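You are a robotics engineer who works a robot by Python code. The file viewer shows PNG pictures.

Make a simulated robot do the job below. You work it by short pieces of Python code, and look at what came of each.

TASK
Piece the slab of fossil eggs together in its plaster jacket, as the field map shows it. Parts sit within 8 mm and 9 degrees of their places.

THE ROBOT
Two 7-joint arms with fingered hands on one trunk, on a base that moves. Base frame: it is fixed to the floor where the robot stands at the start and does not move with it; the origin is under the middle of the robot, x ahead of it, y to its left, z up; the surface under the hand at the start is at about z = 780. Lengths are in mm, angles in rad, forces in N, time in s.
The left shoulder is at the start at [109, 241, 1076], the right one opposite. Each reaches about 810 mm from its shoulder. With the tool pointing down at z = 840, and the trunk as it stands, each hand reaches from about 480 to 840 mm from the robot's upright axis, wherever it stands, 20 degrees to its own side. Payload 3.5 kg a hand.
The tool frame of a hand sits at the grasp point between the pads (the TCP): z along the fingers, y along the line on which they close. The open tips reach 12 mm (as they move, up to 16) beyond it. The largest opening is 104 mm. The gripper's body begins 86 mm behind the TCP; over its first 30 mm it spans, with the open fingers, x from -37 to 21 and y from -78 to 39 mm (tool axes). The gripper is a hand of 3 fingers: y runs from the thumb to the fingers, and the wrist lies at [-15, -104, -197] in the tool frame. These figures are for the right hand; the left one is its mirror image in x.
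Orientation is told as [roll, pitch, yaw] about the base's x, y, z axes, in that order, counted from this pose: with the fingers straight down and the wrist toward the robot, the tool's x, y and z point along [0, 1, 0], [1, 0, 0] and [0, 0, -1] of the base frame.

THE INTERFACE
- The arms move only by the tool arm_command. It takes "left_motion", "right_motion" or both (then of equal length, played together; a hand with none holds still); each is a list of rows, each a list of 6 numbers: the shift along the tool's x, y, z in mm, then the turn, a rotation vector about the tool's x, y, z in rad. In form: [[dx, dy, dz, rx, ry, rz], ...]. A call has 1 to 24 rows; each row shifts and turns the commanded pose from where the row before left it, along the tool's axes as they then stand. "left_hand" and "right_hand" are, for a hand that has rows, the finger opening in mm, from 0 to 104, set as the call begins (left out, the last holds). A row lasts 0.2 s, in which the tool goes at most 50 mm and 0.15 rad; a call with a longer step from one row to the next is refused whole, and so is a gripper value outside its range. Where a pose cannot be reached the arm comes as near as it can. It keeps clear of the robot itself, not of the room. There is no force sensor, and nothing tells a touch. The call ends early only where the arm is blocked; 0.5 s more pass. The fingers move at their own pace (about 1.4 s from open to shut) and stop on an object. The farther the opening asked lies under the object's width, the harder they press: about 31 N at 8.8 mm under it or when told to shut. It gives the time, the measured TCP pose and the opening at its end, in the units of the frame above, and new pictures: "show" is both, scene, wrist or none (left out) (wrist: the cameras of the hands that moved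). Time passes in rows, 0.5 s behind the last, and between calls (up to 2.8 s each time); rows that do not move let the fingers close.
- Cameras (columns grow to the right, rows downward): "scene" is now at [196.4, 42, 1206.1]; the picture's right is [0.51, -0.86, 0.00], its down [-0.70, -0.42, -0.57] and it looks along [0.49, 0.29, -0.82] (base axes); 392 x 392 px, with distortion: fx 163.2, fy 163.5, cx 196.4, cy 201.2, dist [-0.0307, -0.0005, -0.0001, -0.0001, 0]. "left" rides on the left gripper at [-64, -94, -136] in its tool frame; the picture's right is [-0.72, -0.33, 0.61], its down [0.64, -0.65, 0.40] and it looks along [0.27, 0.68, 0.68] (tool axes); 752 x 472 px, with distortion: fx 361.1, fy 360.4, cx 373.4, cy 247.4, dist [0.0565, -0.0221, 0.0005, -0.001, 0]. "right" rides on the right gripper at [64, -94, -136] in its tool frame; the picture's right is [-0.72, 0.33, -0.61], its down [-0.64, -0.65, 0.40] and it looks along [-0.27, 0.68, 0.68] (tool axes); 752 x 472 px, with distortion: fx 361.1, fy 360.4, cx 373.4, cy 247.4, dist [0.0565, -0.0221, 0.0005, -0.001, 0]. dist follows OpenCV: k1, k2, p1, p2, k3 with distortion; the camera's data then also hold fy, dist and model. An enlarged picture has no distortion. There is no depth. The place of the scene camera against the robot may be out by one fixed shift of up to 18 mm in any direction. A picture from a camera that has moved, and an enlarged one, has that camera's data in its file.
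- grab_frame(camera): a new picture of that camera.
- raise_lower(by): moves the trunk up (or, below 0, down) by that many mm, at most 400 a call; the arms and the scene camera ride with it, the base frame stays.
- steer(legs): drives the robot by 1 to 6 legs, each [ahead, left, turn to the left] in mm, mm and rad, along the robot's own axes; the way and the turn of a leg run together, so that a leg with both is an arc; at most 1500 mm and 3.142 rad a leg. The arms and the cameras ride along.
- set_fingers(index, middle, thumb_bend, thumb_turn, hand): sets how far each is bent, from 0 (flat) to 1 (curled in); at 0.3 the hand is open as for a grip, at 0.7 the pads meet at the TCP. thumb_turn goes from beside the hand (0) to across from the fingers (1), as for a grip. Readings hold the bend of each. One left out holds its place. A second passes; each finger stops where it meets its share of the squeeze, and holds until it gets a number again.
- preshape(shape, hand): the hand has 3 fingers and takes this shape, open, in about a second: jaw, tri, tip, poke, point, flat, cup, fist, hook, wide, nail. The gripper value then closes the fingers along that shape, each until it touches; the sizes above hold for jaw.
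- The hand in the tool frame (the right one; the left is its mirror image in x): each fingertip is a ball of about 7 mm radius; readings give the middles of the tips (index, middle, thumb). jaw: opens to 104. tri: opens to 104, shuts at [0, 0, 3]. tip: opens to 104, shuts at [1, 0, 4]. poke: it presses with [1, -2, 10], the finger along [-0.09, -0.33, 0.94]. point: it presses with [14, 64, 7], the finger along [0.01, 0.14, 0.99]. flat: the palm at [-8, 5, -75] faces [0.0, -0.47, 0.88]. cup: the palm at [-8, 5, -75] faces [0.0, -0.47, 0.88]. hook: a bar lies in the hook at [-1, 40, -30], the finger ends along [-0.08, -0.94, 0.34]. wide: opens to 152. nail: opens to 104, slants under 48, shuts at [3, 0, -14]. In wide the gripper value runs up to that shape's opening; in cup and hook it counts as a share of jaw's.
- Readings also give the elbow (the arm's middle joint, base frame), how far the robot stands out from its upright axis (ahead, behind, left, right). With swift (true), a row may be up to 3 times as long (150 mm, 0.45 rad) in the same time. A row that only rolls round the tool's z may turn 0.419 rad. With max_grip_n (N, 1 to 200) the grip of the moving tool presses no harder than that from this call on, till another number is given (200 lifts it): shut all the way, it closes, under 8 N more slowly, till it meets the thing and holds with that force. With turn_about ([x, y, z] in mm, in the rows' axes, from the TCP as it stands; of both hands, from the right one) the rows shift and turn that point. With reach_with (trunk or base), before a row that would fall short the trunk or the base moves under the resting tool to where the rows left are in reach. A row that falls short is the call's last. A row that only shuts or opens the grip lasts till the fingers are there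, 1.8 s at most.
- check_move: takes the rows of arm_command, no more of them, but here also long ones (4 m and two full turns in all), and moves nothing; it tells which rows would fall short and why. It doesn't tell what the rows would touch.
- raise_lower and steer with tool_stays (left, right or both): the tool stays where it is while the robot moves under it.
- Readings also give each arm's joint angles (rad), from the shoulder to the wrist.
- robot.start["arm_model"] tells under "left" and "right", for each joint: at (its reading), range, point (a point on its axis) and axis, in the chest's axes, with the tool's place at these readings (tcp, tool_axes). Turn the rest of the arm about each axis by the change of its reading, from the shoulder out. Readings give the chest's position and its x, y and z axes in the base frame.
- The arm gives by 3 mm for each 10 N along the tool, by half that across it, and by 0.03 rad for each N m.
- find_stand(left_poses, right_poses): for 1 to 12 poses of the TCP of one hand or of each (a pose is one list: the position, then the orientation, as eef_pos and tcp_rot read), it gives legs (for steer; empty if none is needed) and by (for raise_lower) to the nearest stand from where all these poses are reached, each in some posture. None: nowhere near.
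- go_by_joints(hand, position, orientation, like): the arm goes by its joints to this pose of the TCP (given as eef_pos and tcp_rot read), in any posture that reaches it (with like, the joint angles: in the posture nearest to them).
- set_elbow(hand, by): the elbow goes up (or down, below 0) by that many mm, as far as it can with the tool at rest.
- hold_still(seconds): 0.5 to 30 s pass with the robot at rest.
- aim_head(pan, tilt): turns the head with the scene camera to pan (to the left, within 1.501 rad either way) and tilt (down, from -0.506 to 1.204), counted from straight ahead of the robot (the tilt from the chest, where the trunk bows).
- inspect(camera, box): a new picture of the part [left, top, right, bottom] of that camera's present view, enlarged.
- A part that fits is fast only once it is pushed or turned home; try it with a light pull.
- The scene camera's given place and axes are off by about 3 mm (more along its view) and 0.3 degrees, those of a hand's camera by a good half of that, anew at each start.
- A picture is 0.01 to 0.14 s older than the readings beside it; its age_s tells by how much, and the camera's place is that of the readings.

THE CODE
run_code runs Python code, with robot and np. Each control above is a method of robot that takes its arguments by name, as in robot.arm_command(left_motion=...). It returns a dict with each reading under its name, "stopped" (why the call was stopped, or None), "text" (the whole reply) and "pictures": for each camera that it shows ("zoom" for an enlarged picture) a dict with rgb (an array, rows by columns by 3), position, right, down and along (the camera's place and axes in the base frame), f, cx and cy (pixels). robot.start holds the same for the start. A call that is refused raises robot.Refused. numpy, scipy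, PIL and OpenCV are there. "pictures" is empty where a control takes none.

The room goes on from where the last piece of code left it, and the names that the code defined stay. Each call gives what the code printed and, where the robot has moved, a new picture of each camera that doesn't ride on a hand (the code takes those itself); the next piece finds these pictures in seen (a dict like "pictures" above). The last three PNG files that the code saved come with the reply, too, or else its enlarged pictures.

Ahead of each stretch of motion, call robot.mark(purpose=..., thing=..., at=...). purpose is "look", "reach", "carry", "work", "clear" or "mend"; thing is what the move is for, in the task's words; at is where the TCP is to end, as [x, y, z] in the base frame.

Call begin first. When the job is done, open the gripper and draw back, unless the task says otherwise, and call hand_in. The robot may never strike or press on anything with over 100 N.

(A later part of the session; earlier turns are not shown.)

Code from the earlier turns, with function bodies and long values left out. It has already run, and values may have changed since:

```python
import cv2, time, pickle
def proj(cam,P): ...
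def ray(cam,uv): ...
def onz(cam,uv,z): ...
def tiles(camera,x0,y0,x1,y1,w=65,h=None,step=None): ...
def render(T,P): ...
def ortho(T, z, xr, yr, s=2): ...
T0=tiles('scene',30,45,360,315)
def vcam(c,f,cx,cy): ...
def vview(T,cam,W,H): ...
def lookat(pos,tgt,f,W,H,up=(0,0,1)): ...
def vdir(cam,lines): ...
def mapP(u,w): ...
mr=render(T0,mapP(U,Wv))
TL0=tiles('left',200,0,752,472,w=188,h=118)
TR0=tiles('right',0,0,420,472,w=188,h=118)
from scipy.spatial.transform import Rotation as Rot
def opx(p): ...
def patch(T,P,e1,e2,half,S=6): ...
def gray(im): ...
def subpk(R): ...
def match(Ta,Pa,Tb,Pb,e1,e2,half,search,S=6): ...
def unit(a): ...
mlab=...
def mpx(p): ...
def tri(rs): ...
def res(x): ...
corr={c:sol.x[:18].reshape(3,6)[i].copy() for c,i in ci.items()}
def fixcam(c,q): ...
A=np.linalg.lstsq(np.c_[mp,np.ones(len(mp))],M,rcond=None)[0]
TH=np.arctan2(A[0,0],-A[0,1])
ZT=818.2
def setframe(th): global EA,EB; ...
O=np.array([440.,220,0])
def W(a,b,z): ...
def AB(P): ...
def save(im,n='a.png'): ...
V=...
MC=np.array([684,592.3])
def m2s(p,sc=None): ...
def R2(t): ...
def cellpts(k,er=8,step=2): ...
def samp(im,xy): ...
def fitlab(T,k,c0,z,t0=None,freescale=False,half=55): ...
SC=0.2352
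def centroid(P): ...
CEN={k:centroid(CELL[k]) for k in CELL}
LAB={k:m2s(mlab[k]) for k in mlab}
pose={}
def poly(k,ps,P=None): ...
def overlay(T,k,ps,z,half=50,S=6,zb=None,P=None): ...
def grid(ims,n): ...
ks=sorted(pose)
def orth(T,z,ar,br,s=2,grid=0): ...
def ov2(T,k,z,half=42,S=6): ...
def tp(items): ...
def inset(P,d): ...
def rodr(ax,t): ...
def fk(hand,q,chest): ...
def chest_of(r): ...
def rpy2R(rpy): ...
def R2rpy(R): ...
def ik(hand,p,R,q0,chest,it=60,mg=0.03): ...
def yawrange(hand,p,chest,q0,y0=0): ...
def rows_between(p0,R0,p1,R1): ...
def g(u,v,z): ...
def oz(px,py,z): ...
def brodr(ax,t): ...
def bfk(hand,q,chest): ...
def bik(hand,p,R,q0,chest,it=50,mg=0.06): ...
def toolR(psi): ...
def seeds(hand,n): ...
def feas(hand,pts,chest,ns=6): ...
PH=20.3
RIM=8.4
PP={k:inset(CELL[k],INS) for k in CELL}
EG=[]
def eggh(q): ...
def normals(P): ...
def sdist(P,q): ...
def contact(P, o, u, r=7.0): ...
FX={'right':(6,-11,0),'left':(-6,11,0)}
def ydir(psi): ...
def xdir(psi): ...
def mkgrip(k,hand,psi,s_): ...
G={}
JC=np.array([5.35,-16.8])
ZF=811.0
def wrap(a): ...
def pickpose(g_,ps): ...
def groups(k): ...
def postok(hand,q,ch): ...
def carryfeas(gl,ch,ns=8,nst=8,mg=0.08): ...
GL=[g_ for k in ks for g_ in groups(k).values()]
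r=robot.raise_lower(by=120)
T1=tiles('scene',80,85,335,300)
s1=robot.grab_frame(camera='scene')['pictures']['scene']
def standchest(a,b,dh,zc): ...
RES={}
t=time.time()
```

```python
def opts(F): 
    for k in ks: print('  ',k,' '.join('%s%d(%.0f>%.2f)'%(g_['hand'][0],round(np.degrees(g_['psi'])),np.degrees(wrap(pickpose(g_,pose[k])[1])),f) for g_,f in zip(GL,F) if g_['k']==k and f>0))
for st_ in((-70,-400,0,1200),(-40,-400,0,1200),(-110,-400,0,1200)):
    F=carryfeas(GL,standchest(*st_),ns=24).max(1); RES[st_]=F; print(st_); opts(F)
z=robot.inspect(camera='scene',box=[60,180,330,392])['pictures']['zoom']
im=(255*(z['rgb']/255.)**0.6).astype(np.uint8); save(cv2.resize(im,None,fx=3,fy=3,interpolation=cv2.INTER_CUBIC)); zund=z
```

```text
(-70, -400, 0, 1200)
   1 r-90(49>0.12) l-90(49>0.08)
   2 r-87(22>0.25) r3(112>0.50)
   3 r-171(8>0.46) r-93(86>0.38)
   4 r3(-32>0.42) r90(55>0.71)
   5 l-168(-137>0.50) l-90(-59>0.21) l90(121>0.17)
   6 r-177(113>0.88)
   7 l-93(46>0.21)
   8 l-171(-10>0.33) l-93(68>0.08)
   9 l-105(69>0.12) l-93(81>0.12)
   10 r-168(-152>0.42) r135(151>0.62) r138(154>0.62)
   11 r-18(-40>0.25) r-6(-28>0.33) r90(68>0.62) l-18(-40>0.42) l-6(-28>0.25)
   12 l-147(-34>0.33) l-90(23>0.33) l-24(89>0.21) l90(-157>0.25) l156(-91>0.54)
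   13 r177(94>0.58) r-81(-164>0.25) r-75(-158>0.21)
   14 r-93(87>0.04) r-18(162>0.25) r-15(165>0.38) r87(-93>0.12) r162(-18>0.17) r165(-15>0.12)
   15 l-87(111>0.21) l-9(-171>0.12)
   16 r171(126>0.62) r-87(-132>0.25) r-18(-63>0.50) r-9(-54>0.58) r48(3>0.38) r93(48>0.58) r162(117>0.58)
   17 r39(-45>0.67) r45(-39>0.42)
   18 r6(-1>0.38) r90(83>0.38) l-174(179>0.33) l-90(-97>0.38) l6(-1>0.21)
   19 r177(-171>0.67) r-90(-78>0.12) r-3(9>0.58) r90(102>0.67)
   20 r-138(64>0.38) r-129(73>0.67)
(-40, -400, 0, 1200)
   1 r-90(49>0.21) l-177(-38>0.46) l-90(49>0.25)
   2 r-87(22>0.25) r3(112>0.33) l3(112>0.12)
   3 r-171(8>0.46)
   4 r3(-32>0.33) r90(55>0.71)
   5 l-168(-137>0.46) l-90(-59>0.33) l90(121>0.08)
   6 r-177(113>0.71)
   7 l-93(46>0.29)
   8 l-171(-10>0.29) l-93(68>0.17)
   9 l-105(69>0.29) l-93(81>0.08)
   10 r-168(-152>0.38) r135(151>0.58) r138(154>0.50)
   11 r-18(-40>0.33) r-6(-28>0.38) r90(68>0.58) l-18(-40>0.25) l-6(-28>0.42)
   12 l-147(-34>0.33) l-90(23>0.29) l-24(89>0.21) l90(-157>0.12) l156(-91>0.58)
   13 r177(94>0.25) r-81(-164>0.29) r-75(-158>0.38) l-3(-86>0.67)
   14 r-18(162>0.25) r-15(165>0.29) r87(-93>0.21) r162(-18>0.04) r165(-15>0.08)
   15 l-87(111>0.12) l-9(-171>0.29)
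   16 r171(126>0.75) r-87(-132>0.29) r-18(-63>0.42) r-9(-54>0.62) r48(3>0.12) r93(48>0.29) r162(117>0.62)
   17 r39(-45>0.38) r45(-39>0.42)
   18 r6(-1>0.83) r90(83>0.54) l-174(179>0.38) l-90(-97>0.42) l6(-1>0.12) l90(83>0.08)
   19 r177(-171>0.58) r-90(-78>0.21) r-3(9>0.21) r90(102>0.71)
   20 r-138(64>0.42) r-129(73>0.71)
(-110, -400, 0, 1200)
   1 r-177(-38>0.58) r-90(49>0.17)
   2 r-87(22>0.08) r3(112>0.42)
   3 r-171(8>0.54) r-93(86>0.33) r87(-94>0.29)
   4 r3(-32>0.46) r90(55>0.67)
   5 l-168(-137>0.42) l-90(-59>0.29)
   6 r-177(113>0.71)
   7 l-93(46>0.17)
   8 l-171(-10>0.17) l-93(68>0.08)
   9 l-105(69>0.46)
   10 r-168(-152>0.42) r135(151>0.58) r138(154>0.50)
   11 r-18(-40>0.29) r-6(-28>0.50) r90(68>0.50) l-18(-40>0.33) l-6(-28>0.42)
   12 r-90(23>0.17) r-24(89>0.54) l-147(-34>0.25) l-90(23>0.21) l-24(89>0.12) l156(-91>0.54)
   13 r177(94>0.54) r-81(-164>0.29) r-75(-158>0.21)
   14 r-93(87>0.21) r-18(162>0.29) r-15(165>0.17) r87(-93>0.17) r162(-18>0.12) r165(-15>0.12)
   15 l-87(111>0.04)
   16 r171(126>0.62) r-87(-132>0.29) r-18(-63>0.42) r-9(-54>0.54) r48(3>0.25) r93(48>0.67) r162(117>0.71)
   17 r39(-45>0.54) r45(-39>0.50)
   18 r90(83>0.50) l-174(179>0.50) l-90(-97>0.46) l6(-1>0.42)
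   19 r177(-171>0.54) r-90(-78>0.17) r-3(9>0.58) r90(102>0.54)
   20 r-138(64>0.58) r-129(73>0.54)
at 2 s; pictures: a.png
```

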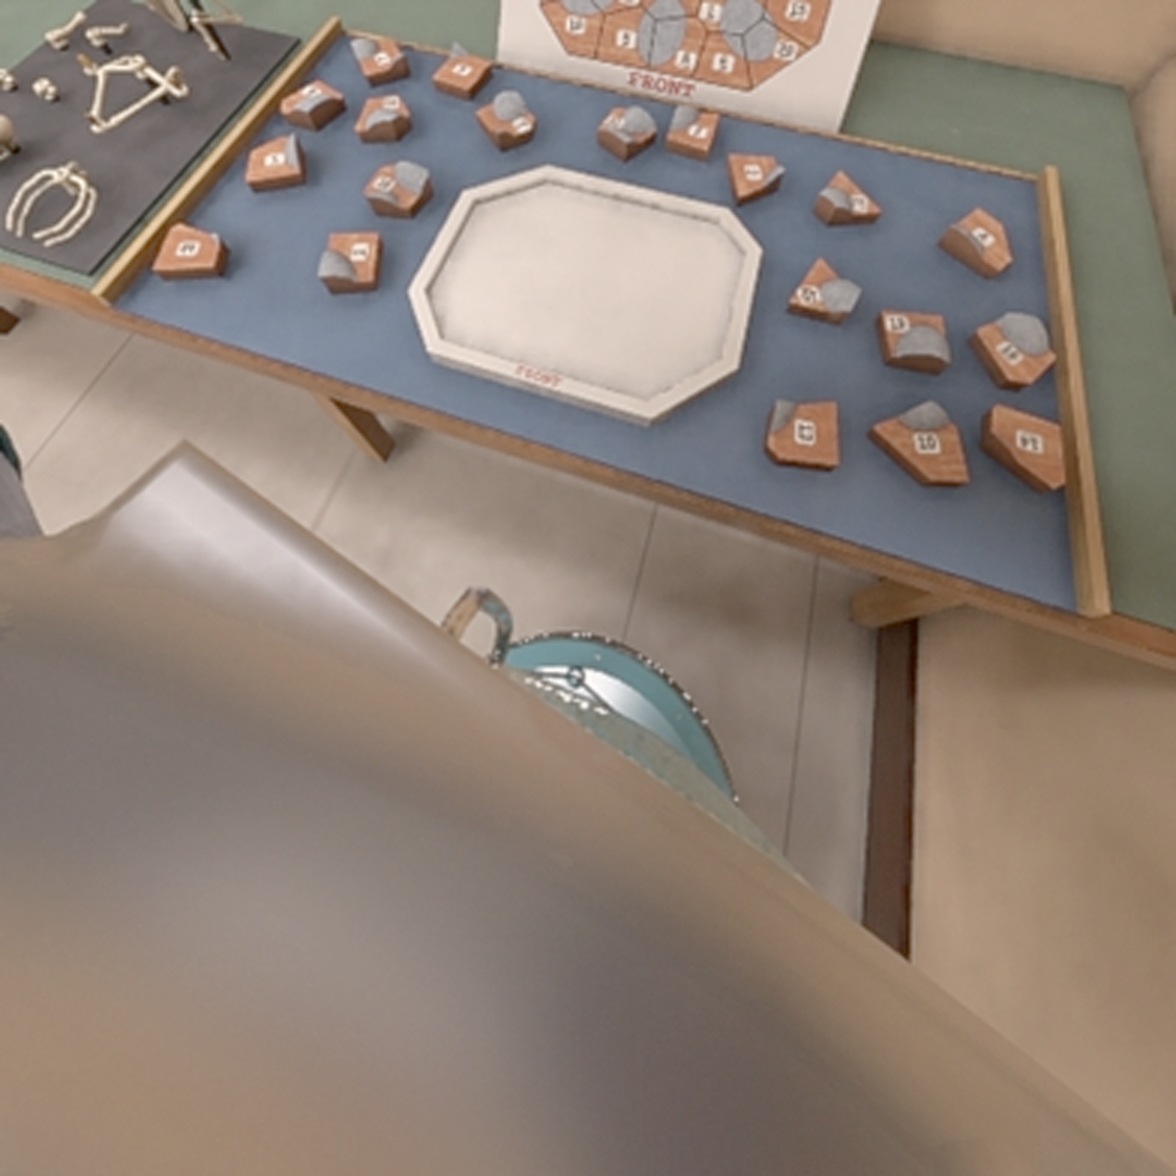

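```python
t=time.time()
ZS=(1090,1145,1200,1260,1320)
UN={}
for a_,b in((-50,-430),(-50,-470),(-90,-450),(-10,-450)):
    FF=np.array([carryfeas(GL,standchest(a_,b,0,zc),ns=10).max(1) for zc in ZS]); UN[a_,b]=FF
    print((a_,b),(FF.max(0)>0).sum(),(FF>0).sum(1))
    for k in ks: print('  ',k,' '.join('%s%d(%.0f)%s'%(g_['hand'][0],round(np.degrees(g_['psi'])),np.degrees(wrap(pickpose(g_,pose[k])[1])),''.join('#' if x>0 else '.' for x in f)) for g_,f in zip(GL,FF.T) if g_['k']==k and f.max()>0))
print(time.time()-t)
```

```text
(-50, -430) 75 [48 56 57 52 33]
   1 r-90(49)##... l-177(-38)##... l-90(49)#....
   2 r-87(22).#### r3(112).###. l-87(22)...#. l3(112)###..
   3 r-171(8)###.. r87(-94)#.... l-171(8)#....
   4 r3(-32)##### r90(55)####.
   5 l-168(-137)####. l-90(-59).#### l12(43)..### l90(121).####
   6 r-177(113)##... r3(-67)...#.
   7 l-93(46)####.
   8 l-171(-10)####. l-93(68)#####
   9 l-105(69).##.. l-93(81)##...
   10 r-168(-152)####. r-45(-29)...## r-42(-26)...## r12(28)...## r135(151)##### r138(154)#####
   11 r-18(-40)###.. r-6(-28)####. r90(68)###.. l-18(-40)####. l-6(-28)####.
   12 l-147(-34)#.### l-90(23)##### l-24(89)####. l90(-157)##... l156(-91)####.
   13 r177(94)##... r-81(-164)###.. r-75(-158)####. r-3(-86)..### r99(16)...## r105(22)...#. l-3(-86).##..
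   14 r-18(162)##### r-15(165)##### r87(-93).#### r162(-18)..#.. r165(-15)..#..
   15 l-87(111)..### l-9(-171)#####
   16 r171(126)###.. r-87(-132)####. r-18(-63)##### r-9(-54).#### r48(3)..### r93(48).#### r162(117)###..
   17 r39(-45)##### r45(-39)#####
   18 r6(-1).##.. r90(83)####. l-174(179)###.. l-90(-97)##### l6(-1).###.
   19 r177(-171)###.. r-90(-78)####. r-3(9).#### r90(102)#####
   20 r-138(64)##### r-129(73)##### r42(-116)...## r51(-107)...##
(-50, -470) 71 [54 55 52 38 22]
   1 r-90(49)##... l-177(-38)#.... l-90(49)#.##.
   2 r-87(22)##### r3(112)####. l-87(22)..##. l3(112)###..
   3 r-171(8)##...
   4 r3(-32)####. r90(55)###..
   5 l-168(-137)###.. l-90(-59)##### l12(43).#### l90(121)####.
   6 r-177(113)#.... r3(-67)..#..
   7 l-93(46).##..
   8 l-171(-10)####. l-93(68)#####
   9 l-105(69)#....
   10 r-168(-152)###.. r-45(-29)...#. r-42(-26)...## r12(28)...## r135(151)##### r138(154)#####
   11 r-18(-40)###.. r-6(-28)###.. r90(68)##... l-18(-40)###.. l-6(-28)###..
   12 l-147(-34)####. l-90(23)##### l-24(89)###.. l156(-91)###..
   13 r177(94)#.... r-81(-164)###.. r-75(-158)###.. r-3(-86)..### r99(16)...#. r105(22)...#. l-3(-86)##...
   14 r-18(162)####. r-15(165)####. r87(-93)##### r162(-18).#... r165(-15).#...
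   15 l-87(111).#... l-9(-171)####.
   16 r171(126)##... r-87(-132)###.. r-18(-63)##### r-9(-54)##### r48(3).#### r93(48)##### r162(117)##...
   17 r39(-45)####. r45(-39)#####
   18 r6(-1)###.. r90(83)###.. l-174(179)###.. l-90(-97).#### l6(-1)#####
   19 r177(-171)#.... r-90(-78)###.. r-3(9)##### r90(102)####.
   20 r-138(64)##### r-129(73)##### r42(-116)..##. r51(-107)..###
(-90, -450) 72 [54 54 52 47 26]
   1 r-177(-38)##... r-90(49)###.. l-90(49)####.
   2 r-87(22)##### r3(112).#### l-87(22)..#..
   3 r-171(8)###.. r-93(86)#.... r87(-94)#....
   4 r3(-32)##### r90(55)###..
   5 l-168(-137)####. l-90(-59).#### l12(43)..###
   6 r-177(113)#.... r3(-67)...#.
   7 l-93(46)####.
   8 l-171(-10).##.. l-93(68)####.
   9 l-105(69)##...
   10 r-168(-152)####. r-45(-29)...## r-42(-26)...## r12(28)...## r135(151)##### r138(154)#####
   11 r-18(-40)###.. r-6(-28)####. r90(68)###.. l-18(-40)###.. l-6(-28)###..
   12 r-90(23)#.... r-24(89)#.... l-147(-34)####. l-90(23).#### l-24(89)####. l90(-157)#.... l156(-91)###..
   13 r177(94)##... r-81(-164)####. r-75(-158)####. r-3(-86)..### r99(16)...#. r105(22)...#.
   14 r-93(87)###.. r-18(162)####. r-15(165)####. r87(-93)##### r162(-18).##..
   15 l-87(111)..##.
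   16 r171(126)##... r-87(-132)####. r-18(-63)##### r-9(-54)##### r48(3)##### r93(48)##### r162(117)##...
   17 r39(-45)##### r45(-39)#####
   18 r6(-1).###. r90(83)####. l-174(179)##... l-90(-97)##### l6(-1)#####
   19 r177(-171)##... r-90(-78)####. r-3(9)##### r90(102)####.
   20 r-138(64)##### r-129(73)##### r42(-116)...## r51(-107)..###
(-10, -450) 70 [46 49 52 43 30]
   1 l-177(-38).##.. l-90(49)####.
   2 r-87(22).###. r3(112)###.. l-87(22)...## l3(112)#####
   3 r-171(8)#.... l-171(8)##...
   4 r3(-32)##### r90(55)####.
   5 l-168(-137)###.. l-90(-59).#### l12(43)..### l90(121)#####
   6 r-177(113)##... r3(-67)..#..
   7 l-180(-41)#.... l-93(46)#.##.
   8 l-171(-10)####. l-93(68)##### l87(-112)##...
   9 l-105(69)###.. l-93(81)#....
   10 r-168(-152)###.. r-42(-26)....# r135(151).#### r138(154).####
   11 r-18(-40)##... r-6(-28)###.. r90(68)###.. l-18(-40)####. l-6(-28)####.
   12 l-147(-34)##### l-90(23)##### l-24(89).###. l90(-157)#.... l156(-91)###..
   13 r-81(-164)#.... r-75(-158)##... r-3(-86).#### r99(16)...#. r105(22)...#. l-3(-86)####.
   14 r-18(162)..### r-15(165)..### r87(-93).####
   15 l-87(111).#.## l-9(-171)#.###
   16 r171(126)##... r-87(-132)##... r-18(-63).#### r-9(-54).#### r48(3)..### r93(48)..### r162(117)###..
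   17 r39(-45)##### r45(-39)#####
   18 r90(83)###.. l-174(179)###.. l-90(-97)##### l6(-1)##### l90(83)####.
   19 r177(-171)#.... r-90(-78)###.. r-3(9)..### r90(102)####.
   20 r-138(64)##### r-129(73)##### r42(-116)..##. r51(-107)..###
47.31716704368591
at 2 s; pictures: none, as the robot has not moved
```

```python
robot.mark(purpose='look',thing='floor to the left of the bench',at=[367,432,1149.5])
r=robot.aim_head(pan=1.45,tilt=0.7)
```

```text
at 4 s; pictures: scene
```

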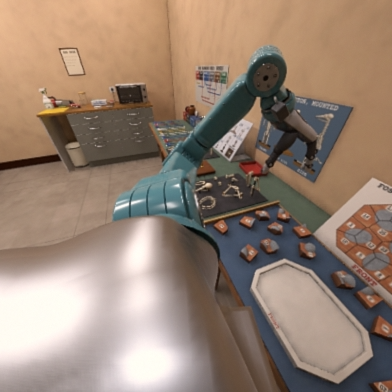

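```python
def leg_to(r,a,b,hd):
    x,y,t_=r['robot x, y, heading']; d=R2(-t_)@(W(a,b,0)[:2]-[x,y]); th=hd-t_
    Vm=np.array([[np.sin(th),-(1-np.cos(th))],[1-np.cos(th),np.sin(th)]])/th if abs(th)>1e-6 else np.eye(2)
    return list(np.linalg.solve(Vm,d))+[th]
lg=leg_to(r,-50,-430,TH); print(lg)
robot.mark(purpose='reach',thing='plaster jacket and pieces',at=list(W(-50,44,1212)))
r=robot.steer(legs=[lg]); print(r['text'])
r=robot.aim_head(pan=0.0,tilt=1.0); last=r
print(AB(np.r_[r['robot x, y, heading'][:2],0]), r['robot x, y, heading'][2]-TH)
```

```text
[np.float64(29.98979761891124), np.float64(169.05728100669), np.float64(0.2291440300192884)]
time_s: 5.7
left_eef_pos: [268.4, 676.7, 1149.9]
left_tcp_rot: [0.0, 0.001, 0.232]
left_grip_width: 103.5
left_shape: jaw
left_bend: [0.3, 0.3, 0.3, 0.97]
left_fingertips: [[-5.5, 58.0, 2.7], [11.0, 58.7, 4.4], [-0.1, -59.5, 1.1]]
left_joint angles: [0.344, 1.278, 0.625, 2.171, 1.443, -1.862, 0.433]
left_elbow: [-9.1, 717.3, 1132.0]
right_eef_pos: [468.7, 285.8, 1212.3]
right_tcp_rot: [0.002, -0.002, 0.229]
right_grip_width: 103.7
right_shape: jaw
right_bend: [0.3, 0.3, 0.3, 0.97]
right_fingertips: [[5.7, 58.3, 3.1], [-11.0, 58.5, 4.1], [-0.4, -59.4, 1.8]]
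right_joint angles: [2.129, 0.208, -1.347, 1.658, -1.773, 1.761, -1.733]
right_elbow: [402.7, -17.8, 1328.6]
trunk travel left (down, up): [-295.0, 459.0]
robot x, y, heading: [11.0, 174.3, 0.228]
stands out: [548.0, 240.0, 603.0, 335.0]
chest position: [57.1, 182.6, 1201.4]
chest axes: [[0.9649, 0.2271, -0.1315], [-0.2291, 0.9734, 0.0003], [0.1281, 0.0298, 0.9913]]
head pan, tilt: [1.45, 0.7]
[ -52.37517964 -428.2043911 ] 0.0008559699807116072
at 8 s; pictures: scene
```

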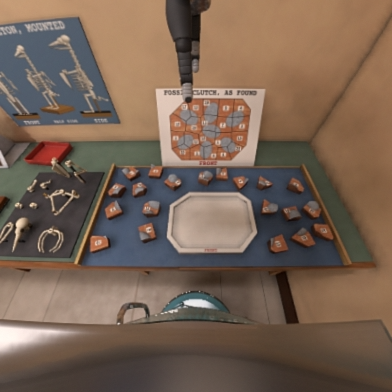

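```python
TH_=TH; RW=np.c_[EA,EB,[0,0,1.]]   # table axes in the base frame
def toT(P): return (np.asarray(P,float)-O)@RW
def toB(P): return np.asarray(P,float)@RW.T+O
def skew(v): return np.array([[0,-v[2],v[1]],[v[2],0,-v[0]],[-v[1],v[0],0]])
def Rz(t): return Rot.from_euler('z',t).as_matrix()
def ortho_R(R):
    u,_,vt=np.linalg.svd(R); return u@vt
class View:
    def __init__(s,T,name,pts=None,f=None):
        c=T[0]; s.name=name; s.t=toT(c['position']); s.R=ortho_R(RW.T@np.c_[c['right'],c['down'],c['along']])
        s.t_raw=s.t.copy(); s.R_raw=s.R.copy(); s.f=f or min(x['f'] for x in T)
        ex=np.array([[(u-x['cx'])/x['f'],(v-x['cy'])/x['f']] for x in T for u,v in((0,0),(x['rgb'].shape[1],x['rgb'].shape[0]))])*s.f
        lo=np.floor(ex.min(0)); hi=np.ceil(ex.max(0)); s.c=-lo; Wd,H=(hi-lo).astype(int)
        out=np.zeros((H,Wd,3),np.float32); ww=np.zeros((H,Wd),np.float32)
        for x in T:
            k=s.f/x['f']; h_,w_=x['rgb'].shape[:2]; tx=s.c[0]-k*x['cx']; ty=s.c[1]-k*x['cy']
            x0=max(int(tx)-1,0); y0=max(int(ty)-1,0); x1=min(int(tx+k*w_)+2,Wd); y1=min(int(ty+k*h_)+2,H)
            M=np.array([[k,0,tx-x0],[0,k,ty-y0]]); yy,xx=np.mgrid[:h_,:w_]
            w=np.clip(np.minimum(np.minimum(xx,w_-1-xx),np.minimum(yy,h_-1-yy))-2,0,15).astype(np.float32)*(x['rgb'].max(2)>0)
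            w=cv2.warpAffine(w,M,(x1-x0,y1-y0)); out[y0:y1,x0:x1]+=cv2.warpAffine(x['rgb'].astype(np.float32),M,(x1-x0,y1-y0))*w[...,None]; ww[y0:y1,x0:x1]+=w
        s.img=np.clip(out/np.maximum(ww,1e-6)[...,None]+0.5,0,255).astype(np.uint8)
        s.prior(np.r_[[5]*3,[0.006]*3])
    def prior(s,sig): s.t0=s.t.copy(); s.R0=s.R.copy(); s.sig=np.array(sig,float)
    def pr(s,X):
        x=(X-s.t)@s.R; return x[...,:2]/x[...,2:]*s.f+s.c
    def get(s,X):
        uv=s.pr(X).astype(np.float32); sh=uv.shape[:-1]
        if len(sh)!=2: uv=uv.reshape(sh[0],-1,2)
        return cv2.remap(s.img,uv[...,0],uv[...,1],cv2.INTER_LINEAR).reshape(sh+(3,))
    def top(s,z,ar,br,sc=4):
        a=ar[0]+np.arange(int(round((ar[1]-ar[0])*sc)))/sc; b=br[1]-np.arange(int(round((br[1]-br[0])*sc)))/sc
        A_,B_=np.meshgrid(a,b); return s.get(np.stack([A_,B_,np.full_like(A_,z)],-1))
class Obj:
    def __init__(s,k,t,R): s.k=k; s.t=np.array(t,float); s.R=R; s.prior([3,3,0.05,1e-4,1e-4,0.1])
    def prior(s,sig): s.t0=s.t.copy(); s.R0=s.R.copy(); s.sig=np.array(sig,float)
    def w(s,p): return p@s.R.T+s.t
    def ps(s): return np.r_[s.t[:2],np.arctan2(s.R[1,0],s.R[0,0])]
    def tilt(s): return np.degrees(np.arccos(min(1,s.R[2,2])))
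OUT=m2s([V[n] for n in 'ABCDEFGH'])[::-1]
JOUT=inset(OUT,-15.95)
MODEL={}
def build_models():
    for k in ks:
        P=PP[k]; N,E,L=normals(P); rows=[]
        for i in range(len(P)):
            for s_ in np.arange(2,L[i]-1.99,2.0):
                q=P[i]+E[i]*s_; n3=np.r_[N[i],0]; e3=np.r_[E[i],0]
                lab=np.all(np.abs(q-LAB[k])<[11,9.5])
                if eggh(np.array([q-2*N[i],q+1.5*E[i],q-1.5*E[i],q-2*N[i]+1.5*E[i],q-2*N[i]-1.5*E[i]])).max()==0 and not lab: rows.append(np.r_[q-CEN[k],PH,e3,n3,0,i])
                rows.append(np.r_[q-CEN[k],0,e3,n3,1,i])
        for c,e1,e2 in EG:
            a1=e1/(e1@e1); a2=e2/(e2@e2)
            for t_ in np.arange(0,2*np.pi,0.08):
                q=c+a1*np.cos(t_)+a2*np.sin(t_); e=unit(-a1*np.sin(t_)+a2*np.cos(t_)); n_=np.array([e[1],-e[0]]); n_*=-np.sign(n_@(q-c))
                if sdist(P,q)<-2 and not np.all(np.abs(q-LAB[k])<[12,10.5]) and eggh(q-3*n_)==0: rows.append(np.r_[q-CEN[k],PH,e,0,n_,0,2,-1])
        MODEL[k]=np.array(rows)
    rows=[]; N,E,L=normals(JOUT)
    for i in range(8):
        for s_ in np.arange(3,L[i]-3,3.): rows.append(np.r_[JOUT[i]+E[i]*s_,RIM,E[i],0,N[i],0,3,i])
    MODEL['J']=np.array(rows)
build_models()
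GX=np.arange(-50,50.01,0.5); HM={}
def build_hm():
    for k in ks:
        q=np.stack(np.meshgrid(GX,GX,indexing='ij'),-1)+CEN[k]; HM[k]=np.where(sdist(PP[k],q)<0,PH+eggh(q),-1e3)
build_hm()
def inside(o,X,mg=0.3):
    p=(X-o.t)@o.R
    if o.k=='J':
        N,_,_=normals(OUT); d=((p[...,None,:2]-OUT)*N).sum(-1).max(-1); return (d>1.5)&(d<15.5)&(p[...,2]<RIM-0.5)
    ij=np.clip(np.round((p[...,:2]+50)*2).astype(int),0,200); return (p[...,2]<HM[o.k][ij[...,0],ij[...,1]]-mg)&(p[...,2]>mg)
def visible(v,X,objs,extra=None):
    d=v.t-X; d/=np.linalg.norm(d,axis=1)[:,None]; Y=X[:,None]+d[:,None]*np.r_[1.2,2,np.arange(3,130,2.)][None,:,None]; ok=np.ones(len(X),bool)
    for o in objs:
        if o.k=='J' or np.linalg.norm(Y[len(X)//2]-o.t,axis=1).min()<110: ok&=~inside(o,Y).any(1)
    return ok
TS=4; tg=np.arange(-11*TS,11*TS+1)/TS; tg2=np.arange(-9*TS,9*TS+1)/TS
TEMPL={}
for k in ks:
    A_,B_=np.meshgrid(tg,-tg2); TEMPL[k]=cv2.remap(mr,(mlab[k][0]+A_/SC).astype(np.float32),(mlab[k][1]-B_/SC).astype(np.float32),cv2.INTER_LINEAR)[2*TS:-2*TS,int(1.5*TS):-int(1.5*TS),2].astype(np.float32)
def labmeas(v,k,cen,ex,ey,sr,mask=None):
    t_=TEMPL[k]; n=int(sr*TS); hx=(t_.shape[1]-1)/2+n; hy=(t_.shape[0]-1)/2+n
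    A_,B_=np.meshgrid(np.arange(-hx,hx+1)/TS,-np.arange(-hy,hy+1)/TS)
    im=v.get(cen+A_[...,None]*ex+B_[...,None]*ey)[...,2].astype(np.float32)
    if im.min()<=0: return None
    im=cv2.GaussianBlur(im,(0,0),1.0)
    Rm=cv2.matchTemplate(im,t_,cv2.TM_CCOEFF_NORMED) if mask is None else cv2.matchTemplate(im,t_,cv2.TM_CCOEFF_NORMED,mask=mask)
    dx,dy,mx=subpk(np.nan_to_num(Rm,posinf=0,neginf=0))
    if mx<0.8 or max(abs(dx),abs(dy))>n-0.6: return None
    return v.pr(cen+ex*dx/TS-ey*dy/TS)
def measure(v,o,objs,sr):
    """rows: model point(3), image normal(2), image point(2), weight(mm), type"""
    out=[]
    if o.k=='M':
        for k in ks:
            p=np.r_[LAB[k]*MS,0]; X_=o.w(p)
            if ((X_-v.t)@v.R)[2]<50: continue
            m=labmeas(v,k,X_,o.R[:,0]*MS,o.R[:,1]*MS,max(sr,1.5))
            if m is not None: out+=[np.r_[p,1,0,m,2,5],np.r_[p,0,1,m,2,5]]
        return np.array(out).reshape(-1,9)
    M=MODEL[o.k]; X_=o.w(M[:,:3]); E=M[:,3:6]@o.R.T; N=M[:,6:9]@o.R.T; ty=M[:,9]
    dep=((X_-v.t)@v.R)[:,2]; uv=v.pr(X_); H,Wd=v.img.shape[:2]
    keep=(dep>40)&(uv[:,0]>0)&(uv[:,1]>0)&(uv[:,0]<Wd)&(uv[:,1]<H)
    keep&=(ty!=1)|(((v.t-X_)*N).sum(1)/np.linalg.norm(v.t-X_,axis=1)>0.15)
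    if not keep.any(): return np.zeros((0,9))
    up=o.R[:,2]; off=np.where((ty==1)[:,None],N*0.8+up*0.3,np.where((ty==2)[:,None],up*0.5,up*0.3))
    i=np.nonzero(keep)[0]; i=i[visible(v,X_[i]+off[i],[x for x in objs if x.k!='M'])]
    if len(i):
        e=v.pr(X_[i]+E[i])-uv[i]; el=np.linalg.norm(e,axis=1); n_=np.c_[e[:,1],-e[:,0]]/el[:,None]; n_*=np.sign(((v.pr(X_[i]+N[i])-uv[i])*n_).sum(1))[:,None]
        ppm=v.f/dep[i]; st=0.125; g_=np.arange(-sr-1.5,sr+1.51,st); tt=np.linspace(-0.9,0.9,5)
        Q=uv[i][:,None,None]+n_[:,None,None]*(g_[None,:,None,None]*ppm[:,None,None,None])+e[:,None,None]*tt[None,None,:,None]
        Q=Q.reshape(len(i),-1,2).astype(np.float32); C=cv2.remap(v.img,Q[...,0],Q[...,1],cv2.INTER_LINEAR).reshape(len(i),len(g_),5,3).astype(np.float32)
        valid=C.max(-1).min((1,2))>0; C=C.mean(2); t_=ty[i]
        sig=np.where((t_==1)[:,None],(C[...,0]-C[...,2])/(C.sum(-1)+30)*300,np.where((t_==3)[:,None],C.mean(-1),C[...,0]-C[...,2]))
        from scipy.ndimage import gaussian_filter1d as gf
        D=-gf(sig,2.0,axis=1,order=1)/st; wgt=np.exp(-0.5*(g_/sr)**2)*(np.abs(g_)<=sr); j=np.clip(np.argmax(D*wgt,1),9,len(g_)-10); ar=np.arange(len(i))
        for _ in range(3): j=np.clip(j+(D[ar,j+1]>D[ar,j])*1-((D[ar,j-1]>D[ar,j])&(D[ar,j+1]<=D[ar,j]))*1,9,len(g_)-10)
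        d0,d1,d2=D[ar,j-1],D[ar,j],D[ar,j+1]; pos=g_[j]+st*np.clip(0.5*(d0-d2)/(d0-2*d1+d2-1e-9),-1,1)
        ci_=C[ar,j-8]; co=C[ar,j+8]; ok=valid&(d1>np.where(t_==1,12,14))&(np.abs(pos)<sr)
        orange=(ci_[:,0]>1.25*ci_[:,1])&(ci_[:,0]>1.5*ci_[:,2])
        ok&=np.where(t_==3,(ci_.mean(1)>110)&(ci_[:,0]<1.45*ci_[:,2])&(ci_[:,0]>ci_[:,2]),np.where(t_==1,ci_[:,0]>1.25*ci_[:,2],orange&(ci_[:,0]>85)))
        m=uv[i]+n_*(pos*ppm)[:,None]
        out+=list(np.c_[M[i,:3],n_,m,np.choose(t_.astype(int),[1,0.4,0.5,1]),t_][ok])
    if o.k!='J':
        p=np.r_[LAB[o.k]-CEN[o.k],PH]; t_=TEMPL[o.k]
        A_,B_=np.meshgrid(np.linspace(-1,1,13)*(t_.shape[1]-1)/2/TS,-np.linspace(-1,1,11)*(t_.shape[0]-1)/2/TS)
        q=np.stack([A_+p[0],B_+p[1],np.full_like(A_,PH+0.4)],-1).reshape(-1,3)
        vis=(visible(v,o.w(q),[x for x in objs if x.k not in('M','J')])&(eggh(q[:,:2]+CEN[o.k])==0)).reshape(A_.shape)
        if vis.mean()>0.55:
            mask=None if vis.all() else (cv2.resize(vis.astype(np.float32),t_.shape[::-1])>0.95).astype(np.float32)
            m=labmeas(v,o.k,o.w(p),o.R[:,0],o.R[:,1],max(sr,1.5),mask)
            if m is not None: out+=[np.r_[p,1,0,m,2.5,4],np.r_[p,0,1,m,2.5,4]]
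    return np.array(out).reshape(-1,9)
def resid(v,o,m):
    X_=o.w(m[:,:3]); x=(X_-v.t)@v.R; uv=x[:,:2]/x[:,2:]*v.f+v.c; k=x[:,2]/v.f
    r=((uv-m[:,5:7])*m[:,3:5]).sum(1)*k      # mm at the point
    g_=np.c_[m[:,3],m[:,4],-(m[:,3:5]*x[:,:2]).sum(1)/x[:,2]]@v.R.T
    return r,g_,X_
def track(views,objs,srs=(3,1.5,0.8),use=None,sig0=0.25):
    bl=list(views)+list(objs); n=6*len(bl); ix={id(b):6*i for i,b in enumerate(bl)}
    for sr in srs:
        MS_={(v,o):measure(v,o,objs,sr) for v in views for o in objs if use is None or use(v,o)}
        for it in range(5):
            H=np.zeros((n,n)); gv=np.zeros(n); cs_=max(sr*(0.6 if it<2 else 0.25),0.25)
            for b in bl:
                i=ix[id(b)]; e=np.r_[b.t-b.t0,Rot.from_matrix(b.R@b.R0.T).as_rotvec()]; H[i:i+6,i:i+6]+=np.diag(b.sig**-2.); gv[i:i+6]+=e/b.sig**2
            for (v,o),m in MS_.items():
                if not len(m): continue
                r,g_,X_=resid(v,o,m); w=(m[:,7]/sig0)**2/(1+(r/cs_)**2)**2
                J=np.c_[g_,np.cross(X_-o.t,g_),-g_,-np.cross(X_-v.t,g_)]; ii=np.r_[ix[id(o)]+np.arange(6),ix[id(v)]+np.arange(6)]
                H[np.ix_(ii,ii)]+=J.T@(J*w[:,None]); gv[ii]+=J.T@(w*r)
            dx=-np.linalg.solve(H,gv)
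            for b in bl:
                i=ix[id(b)]; b.t=b.t+dx[i:i+3]; b.R=Rot.from_rotvec(dx[i+3:i+6]).as_matrix()@b.R
    C=np.sqrt(np.diag(np.linalg.inv(H)))
    for b in bl: b.sd=C[ix[id(b)]:ix[id(b)]+6]
    return MS_
def draw(v,objs,MS_=None,crop=None,scale=1):
    im=v.img.copy()
    if scale!=1: im=cv2.resize(im,None,fx=scale,fy=scale,interpolation=cv2.INTER_CUBIC if scale>1 else cv2.INTER_AREA)
    def px(u): return (u+0.5)*scale-0.5
    for o in objs:
        if o.k=='M' or ((o.t-v.t)@v.R)[2]<60: continue
        P=np.c_[JOUT,np.full(8,RIM)] if o.k=='J' else np.c_[PP[o.k]-CEN[o.k],np.full(len(PP[o.k]),PH)]
        if ((o.w(P)-v.t)@v.R)[:,2].min()<20: continue
        cv2.polylines(im,[np.round(px(v.pr(o.w(P)))*16).astype(np.int32)],True,(0,255,255),1,cv2.LINE_AA,4)
        if MS_ and len(MS_.get((v,o),[])):
            m=MS_[v,o]; r=resid(v,o,m)[0]
            for q,rr in zip(m[:,5:7],r): cv2.circle(im,tuple(int(x) for x in np.round(px(q))),2,(0,255,0) if abs(rr)<0.35 else (255,0,255),-1)
    if crop is not None:
        c=px(v.pr(np.array(crop[0],float))).astype(int); hw=crop[1]; im=np.pad(im,((hw,hw),(hw,hw),(0,0))); c=np.clip(c,0,[im.shape[1]-2*hw,im.shape[0]-2*hw]); im=im[c[1]:c[1]+2*hw,c[0]:c[0]+2*hw]
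    return im
T2=tiles('scene',75,88,345,270)
TL2=tiles('left',200,0,752,472,w=188,h=118); TR2=tiles('right',0,0,480,472,w=188,h=118)
vS0,vS1,vS2=View(T0,'S'),View(T1,'S'),View(T2,'S'); vL0,vR0,vL2,vR2=View(TL0,'left'),View(TR0,'right'),View(TL2,'left'),View(TR2,'right')
for v in (vS0,vS1,vS2,vL0,vR0,vL2,vR2): print(v.img.shape,v.f,v.t.round(1))
save(np.vstack([v.top(ZT,(-430,430),(-180,260),1.5) for v in (vS2,vL2,vR2)]))
```

```text
(1504, 1846, 3) 847.8 [ 118.6 -277.4 1206.1]
(1252, 1477, 3) 908.6 [ 106.5 -330.1 1329.1]
(1054, 1551, 3) 898.9 [ -50.7 -278.7 1326.1]
(1860, 2173, 3) 1445.8 [-183.4 -129.4 1166. ]
(1862, 1646, 3) 1445.8 [ 131.8  -94.1 1228.4]
(1860, 2173, 3) 1445.8 [-419.  -157.9 1285.9]
(1864, 1884, 3) 1445.8 [-122.1  -51.1 1348.5]
at 8 s; pictures: a.png
```

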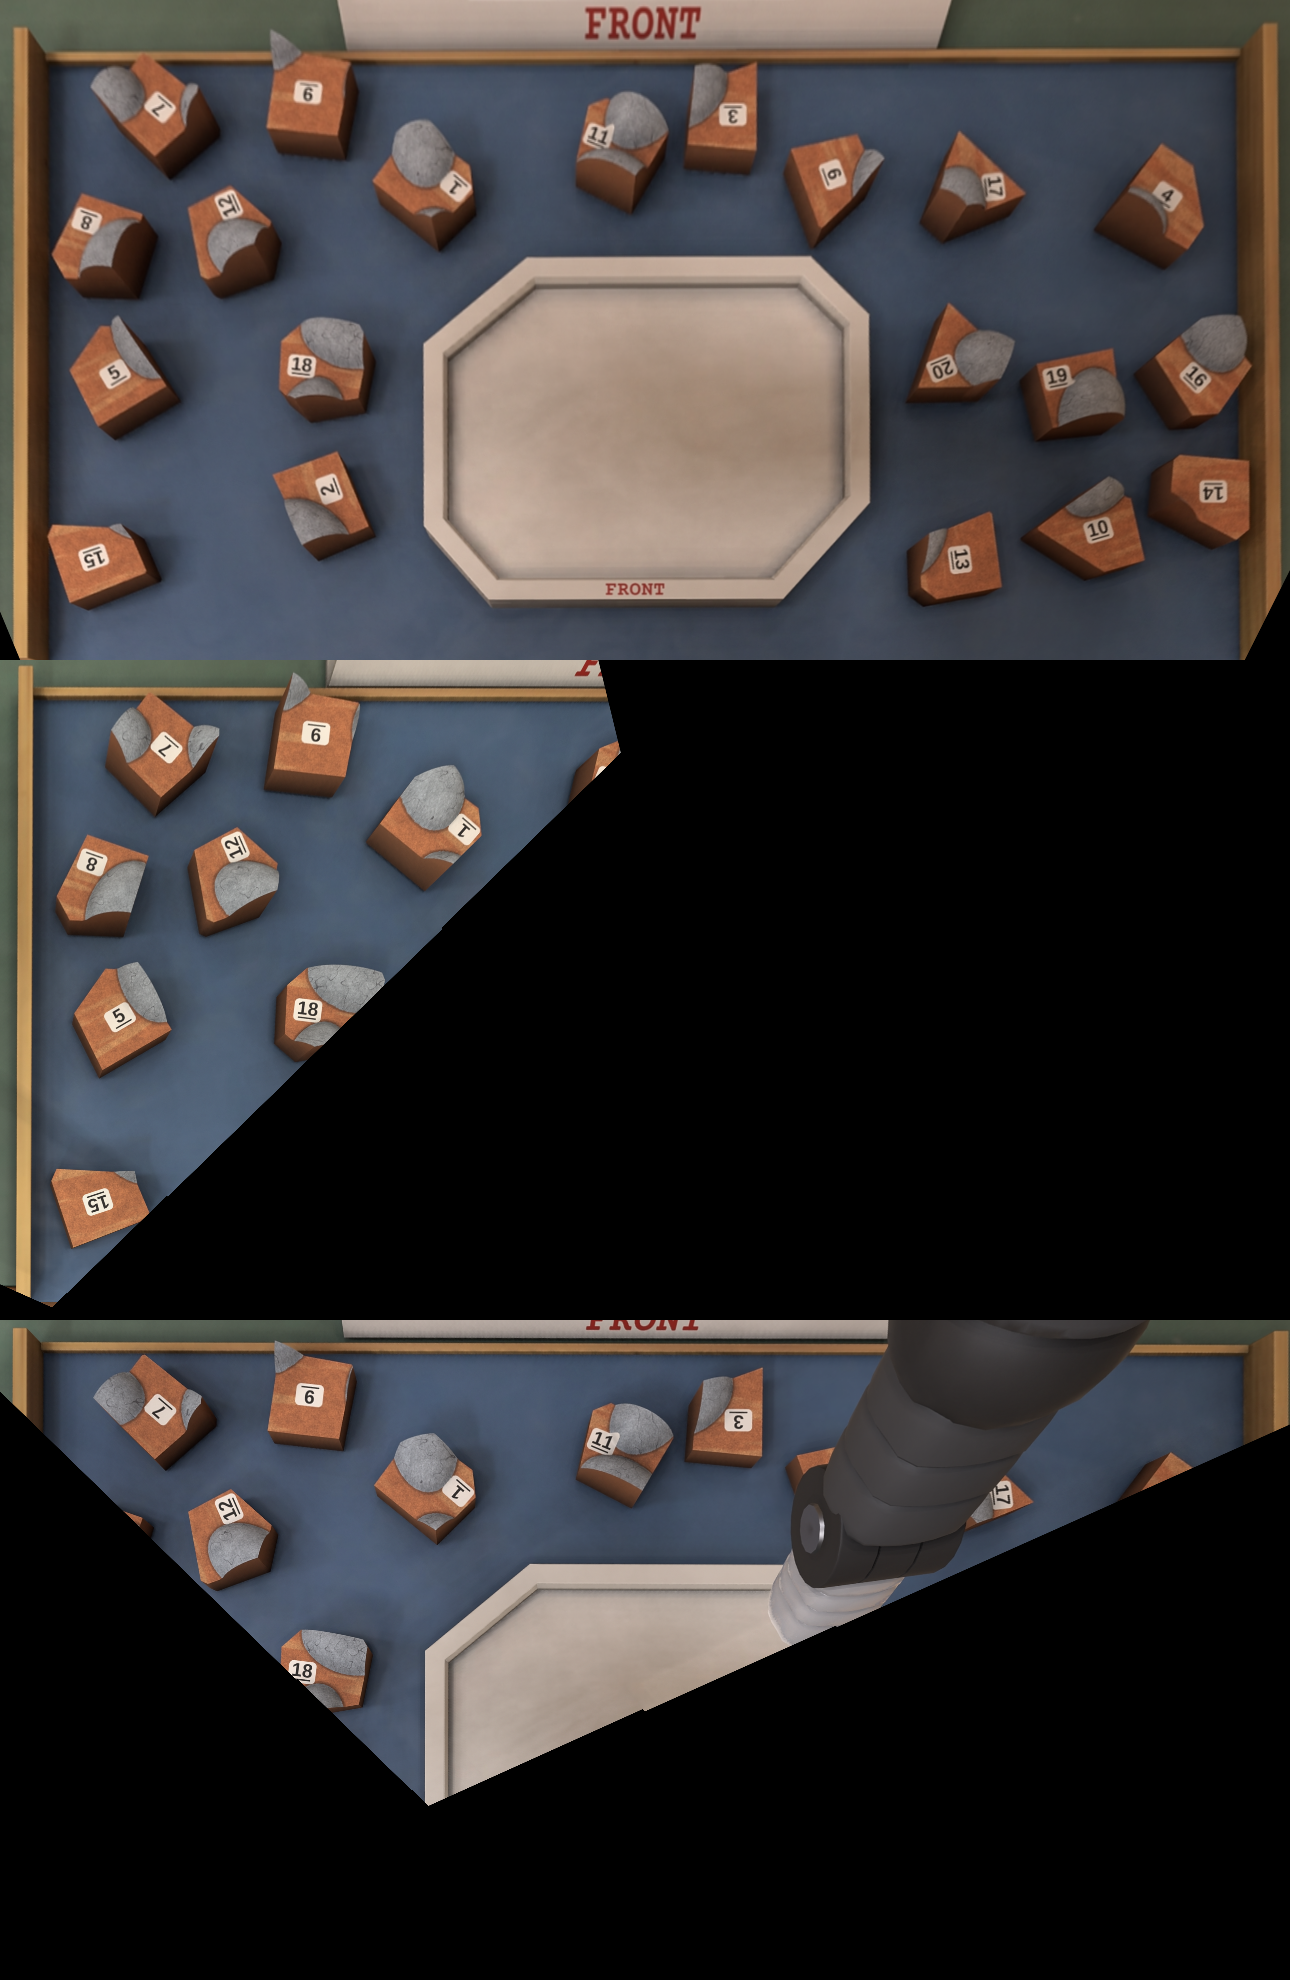

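```python
ZB=ZT-PH
OB={k:Obj(k,[*pose[k][:2],ZB],Rz(pose[k][2])) for k in ks}
OJ=Obj('J',[*JC,ZF],np.eye(3)); OJ.prior([2,2,2,1e-4,1e-4,0.01])
ex=unit(A[0]@RW); ey=-A[1]@RW; ey=unit(ey-ex*(ex@ey)); MS=np.linalg.norm(A[:2],axis=1).mean()/SC
OM=Obj('M',toT(A.T@[*MC,1]),np.c_[ex,ey,np.cross(ex,ey)]); OM.prior([3,3,3,.02,.02,.02])
CAL={}
for v,c in((vS0,'S'),(vL0,'L'),(vR0,'R')):
    q=corr[c]; dt=q[:3]@RW; dR=Rot.from_rotvec(q[3:]@RW/1000).as_matrix(); CAL[v.name]=(v.R_raw.T@dt, v.R_raw.T@dR@v.R_raw)
def applycal(v,sig):
    v.t=v.t_raw+v.R_raw@CAL[v.name][0]; v.R=v.R_raw@CAL[v.name][1]; v.prior(sig)
ALLV=[vS0,vS1,vS2,vL0,vR0,vL2,vR2]
for v in ALLV: applycal(v,[2]*3+[0.004]*3)
objs=list(OB.values())+[OJ,OM]
t=time.time()
for o in objs: o.sig_keep=o.sig; o.sig=np.array([.01]*3+[1e-5]*3)
track(ALLV,objs,srs=(5,3))
for o in objs: o.sig=o.sig_keep
MS_=track(ALLV,objs,srs=(1.5,0.8)); print(time.time()-t)
for v in ALLV: print(v.name,(v.t-v.t_raw).round(2),(v.R_raw.T@(v.t-v.t_raw)).round(2),(Rot.from_matrix(v.R_raw.T@v.R).as_rotvec()*1000).round(1),v.sd.round(3))
print(OJ.t,OJ.ps())
for v in ALLV:
    rr=np.vstack([np.c_[resid(v,o,m)[0],m[:,8]] for (vv,o),m in MS_.items() if vv is v and len(m)])
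    print(v.name,[(int(t_),int((rr[:,1]==t_).sum()),round(np.median(rr[rr[:,1]==t_,0]),2),round(1.48*np.median(np.abs(rr[rr[:,1]==t_,0]-np.median(rr[rr[:,1]==t_,0]))),2)) for t_ in np.unique(rr[:,1])])
save(draw(vS2,objs,MS_,scale=1.25))
```

```text
10.438121557235718
S [1.86 6.29 2.06] [ 3.67 -5.63  1.43] [2.6 0.7 3.1] [0.554 0.509 0.095 0.    0.    0.001]
S [2.4  7.39 0.06] [ 4.52 -5.21  3.57] [3.  0.3 3.1] [0.591 0.509 0.124 0.    0.    0.001]
S [3.48 6.4  0.23] [ 3.51 -5.49  3.26] [2.7 1.3 2.8] [0.56  0.489 0.112 0.    0.    0.001]
left [-0.09  0.14  1.11] [-0.8  -0.45 -0.64] [-4.3  2.1  2.5] [0.501 0.524 0.156 0.    0.    0.001]
right [ 0.18  0.67 -0.92] [-0.32 -0.06  1.1 ] [-2.  -0.7 -1. ] [0.507 0.55  0.189 0.001 0.    0.001]
left [ 0.46  1.18 -1.08] [ 0.61 -0.63  1.42] [-4.4  2.9 -0.2] [0.558 0.708 0.293 0.001 0.    0.001]
right [ 3.34  0.44 -3.06] [0.67 3.1  3.27] [ 1.3 -1.6 -1.4] [0.504 0.601 0.216 0.001 0.    0.001]
[  4.83736183 -17.34259743 810.77807655] [ 4.83736183e+00 -1.73425974e+01 -1.32512708e-03]
S [(0, 1109, np.float64(-0.05), np.float64(0.11)), (1, 725, np.float64(0.46), np.float64(0.17)), (2, 167, np.float64(0.08), np.float64(0.29)), (3, 298, np.float64(0.03), np.float64(0.11)), (4, 40, np.float64(-0.03), np.float64(0.21)), (5, 40, np.float64(0.03), np.float64(0.08))]
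S [(0, 1098, np.float64(-0.08), np.float64(0.14)), (1, 654, np.float64(0.63), np.float64(0.14)), (2, 181, np.float64(0.11), np.float64(0.28)), (3, 298, np.float64(0.05), np.float64(0.1)), (4, 40, np.float64(-0.04), np.float64(0.19)), (5, 40, np.float64(0.06), np.float64(0.15))]
S [(0, 1097, np.float64(-0.08), np.float64(0.14)), (1, 567, np.float64(0.61), np.float64(0.16)), (2, 184, np.float64(0.08), np.float64(0.35)), (3, 298, np.float64(-0.05), np.float64(0.09)), (4, 40, np.float64(0.05), np.float64(0.23)), (5, 40, np.float64(-0.07), np.float64(0.09))]
left [(0, 439, np.float64(-0.04), np.float64(0.11)), (1, 256, np.float64(0.28), np.float64(0.16)), (2, 111, np.float64(-0.14), np.float64(0.27)), (3, 160, np.float64(-0.01), np.float64(0.06)), (4, 16, np.float64(0.02), np.float64(0.22)), (5, 26, np.float64(0.0), np.float64(0.08))]
right [(0, 380, np.float64(-0.03), np.float64(0.12)), (1, 201, np.float64(0.31), np.float64(0.09)), (2, 63, np.float64(-0.1), np.float64(0.39)), (3, 110, np.float64(-0.04), np.float64(0.08)), (4, 14, np.float64(-0.06), np.float64(0.26)), (5, 18, np.float64(0.06), np.float64(0.11))]
left [(0, 431, np.float64(-0.04), np.float64(0.09)), (1, 265, np.float64(0.39), np.float64(0.1)), (2, 103, np.float64(-0.23), np.float64(0.33)), (4, 16, np.float64(0.07), np.float64(0.14)), (5, 2, np.float64(-0.01), np.float64(0.78))]
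right [(0, 377, np.float64(-0.03), np.float64(0.09)), (1, 225, np.float64(0.4), np.float64(0.19)), (2, 114, np.float64(-0.08), np.float64(0.23)), (3, 117, np.float64(0.02), np.float64(0.07)), (4, 12, np.float64(0.09), np.float64(0.14)), (5, 32, np.float64(0.0), np.float64(0.04))]
at 8 s; pictures: a.png
```

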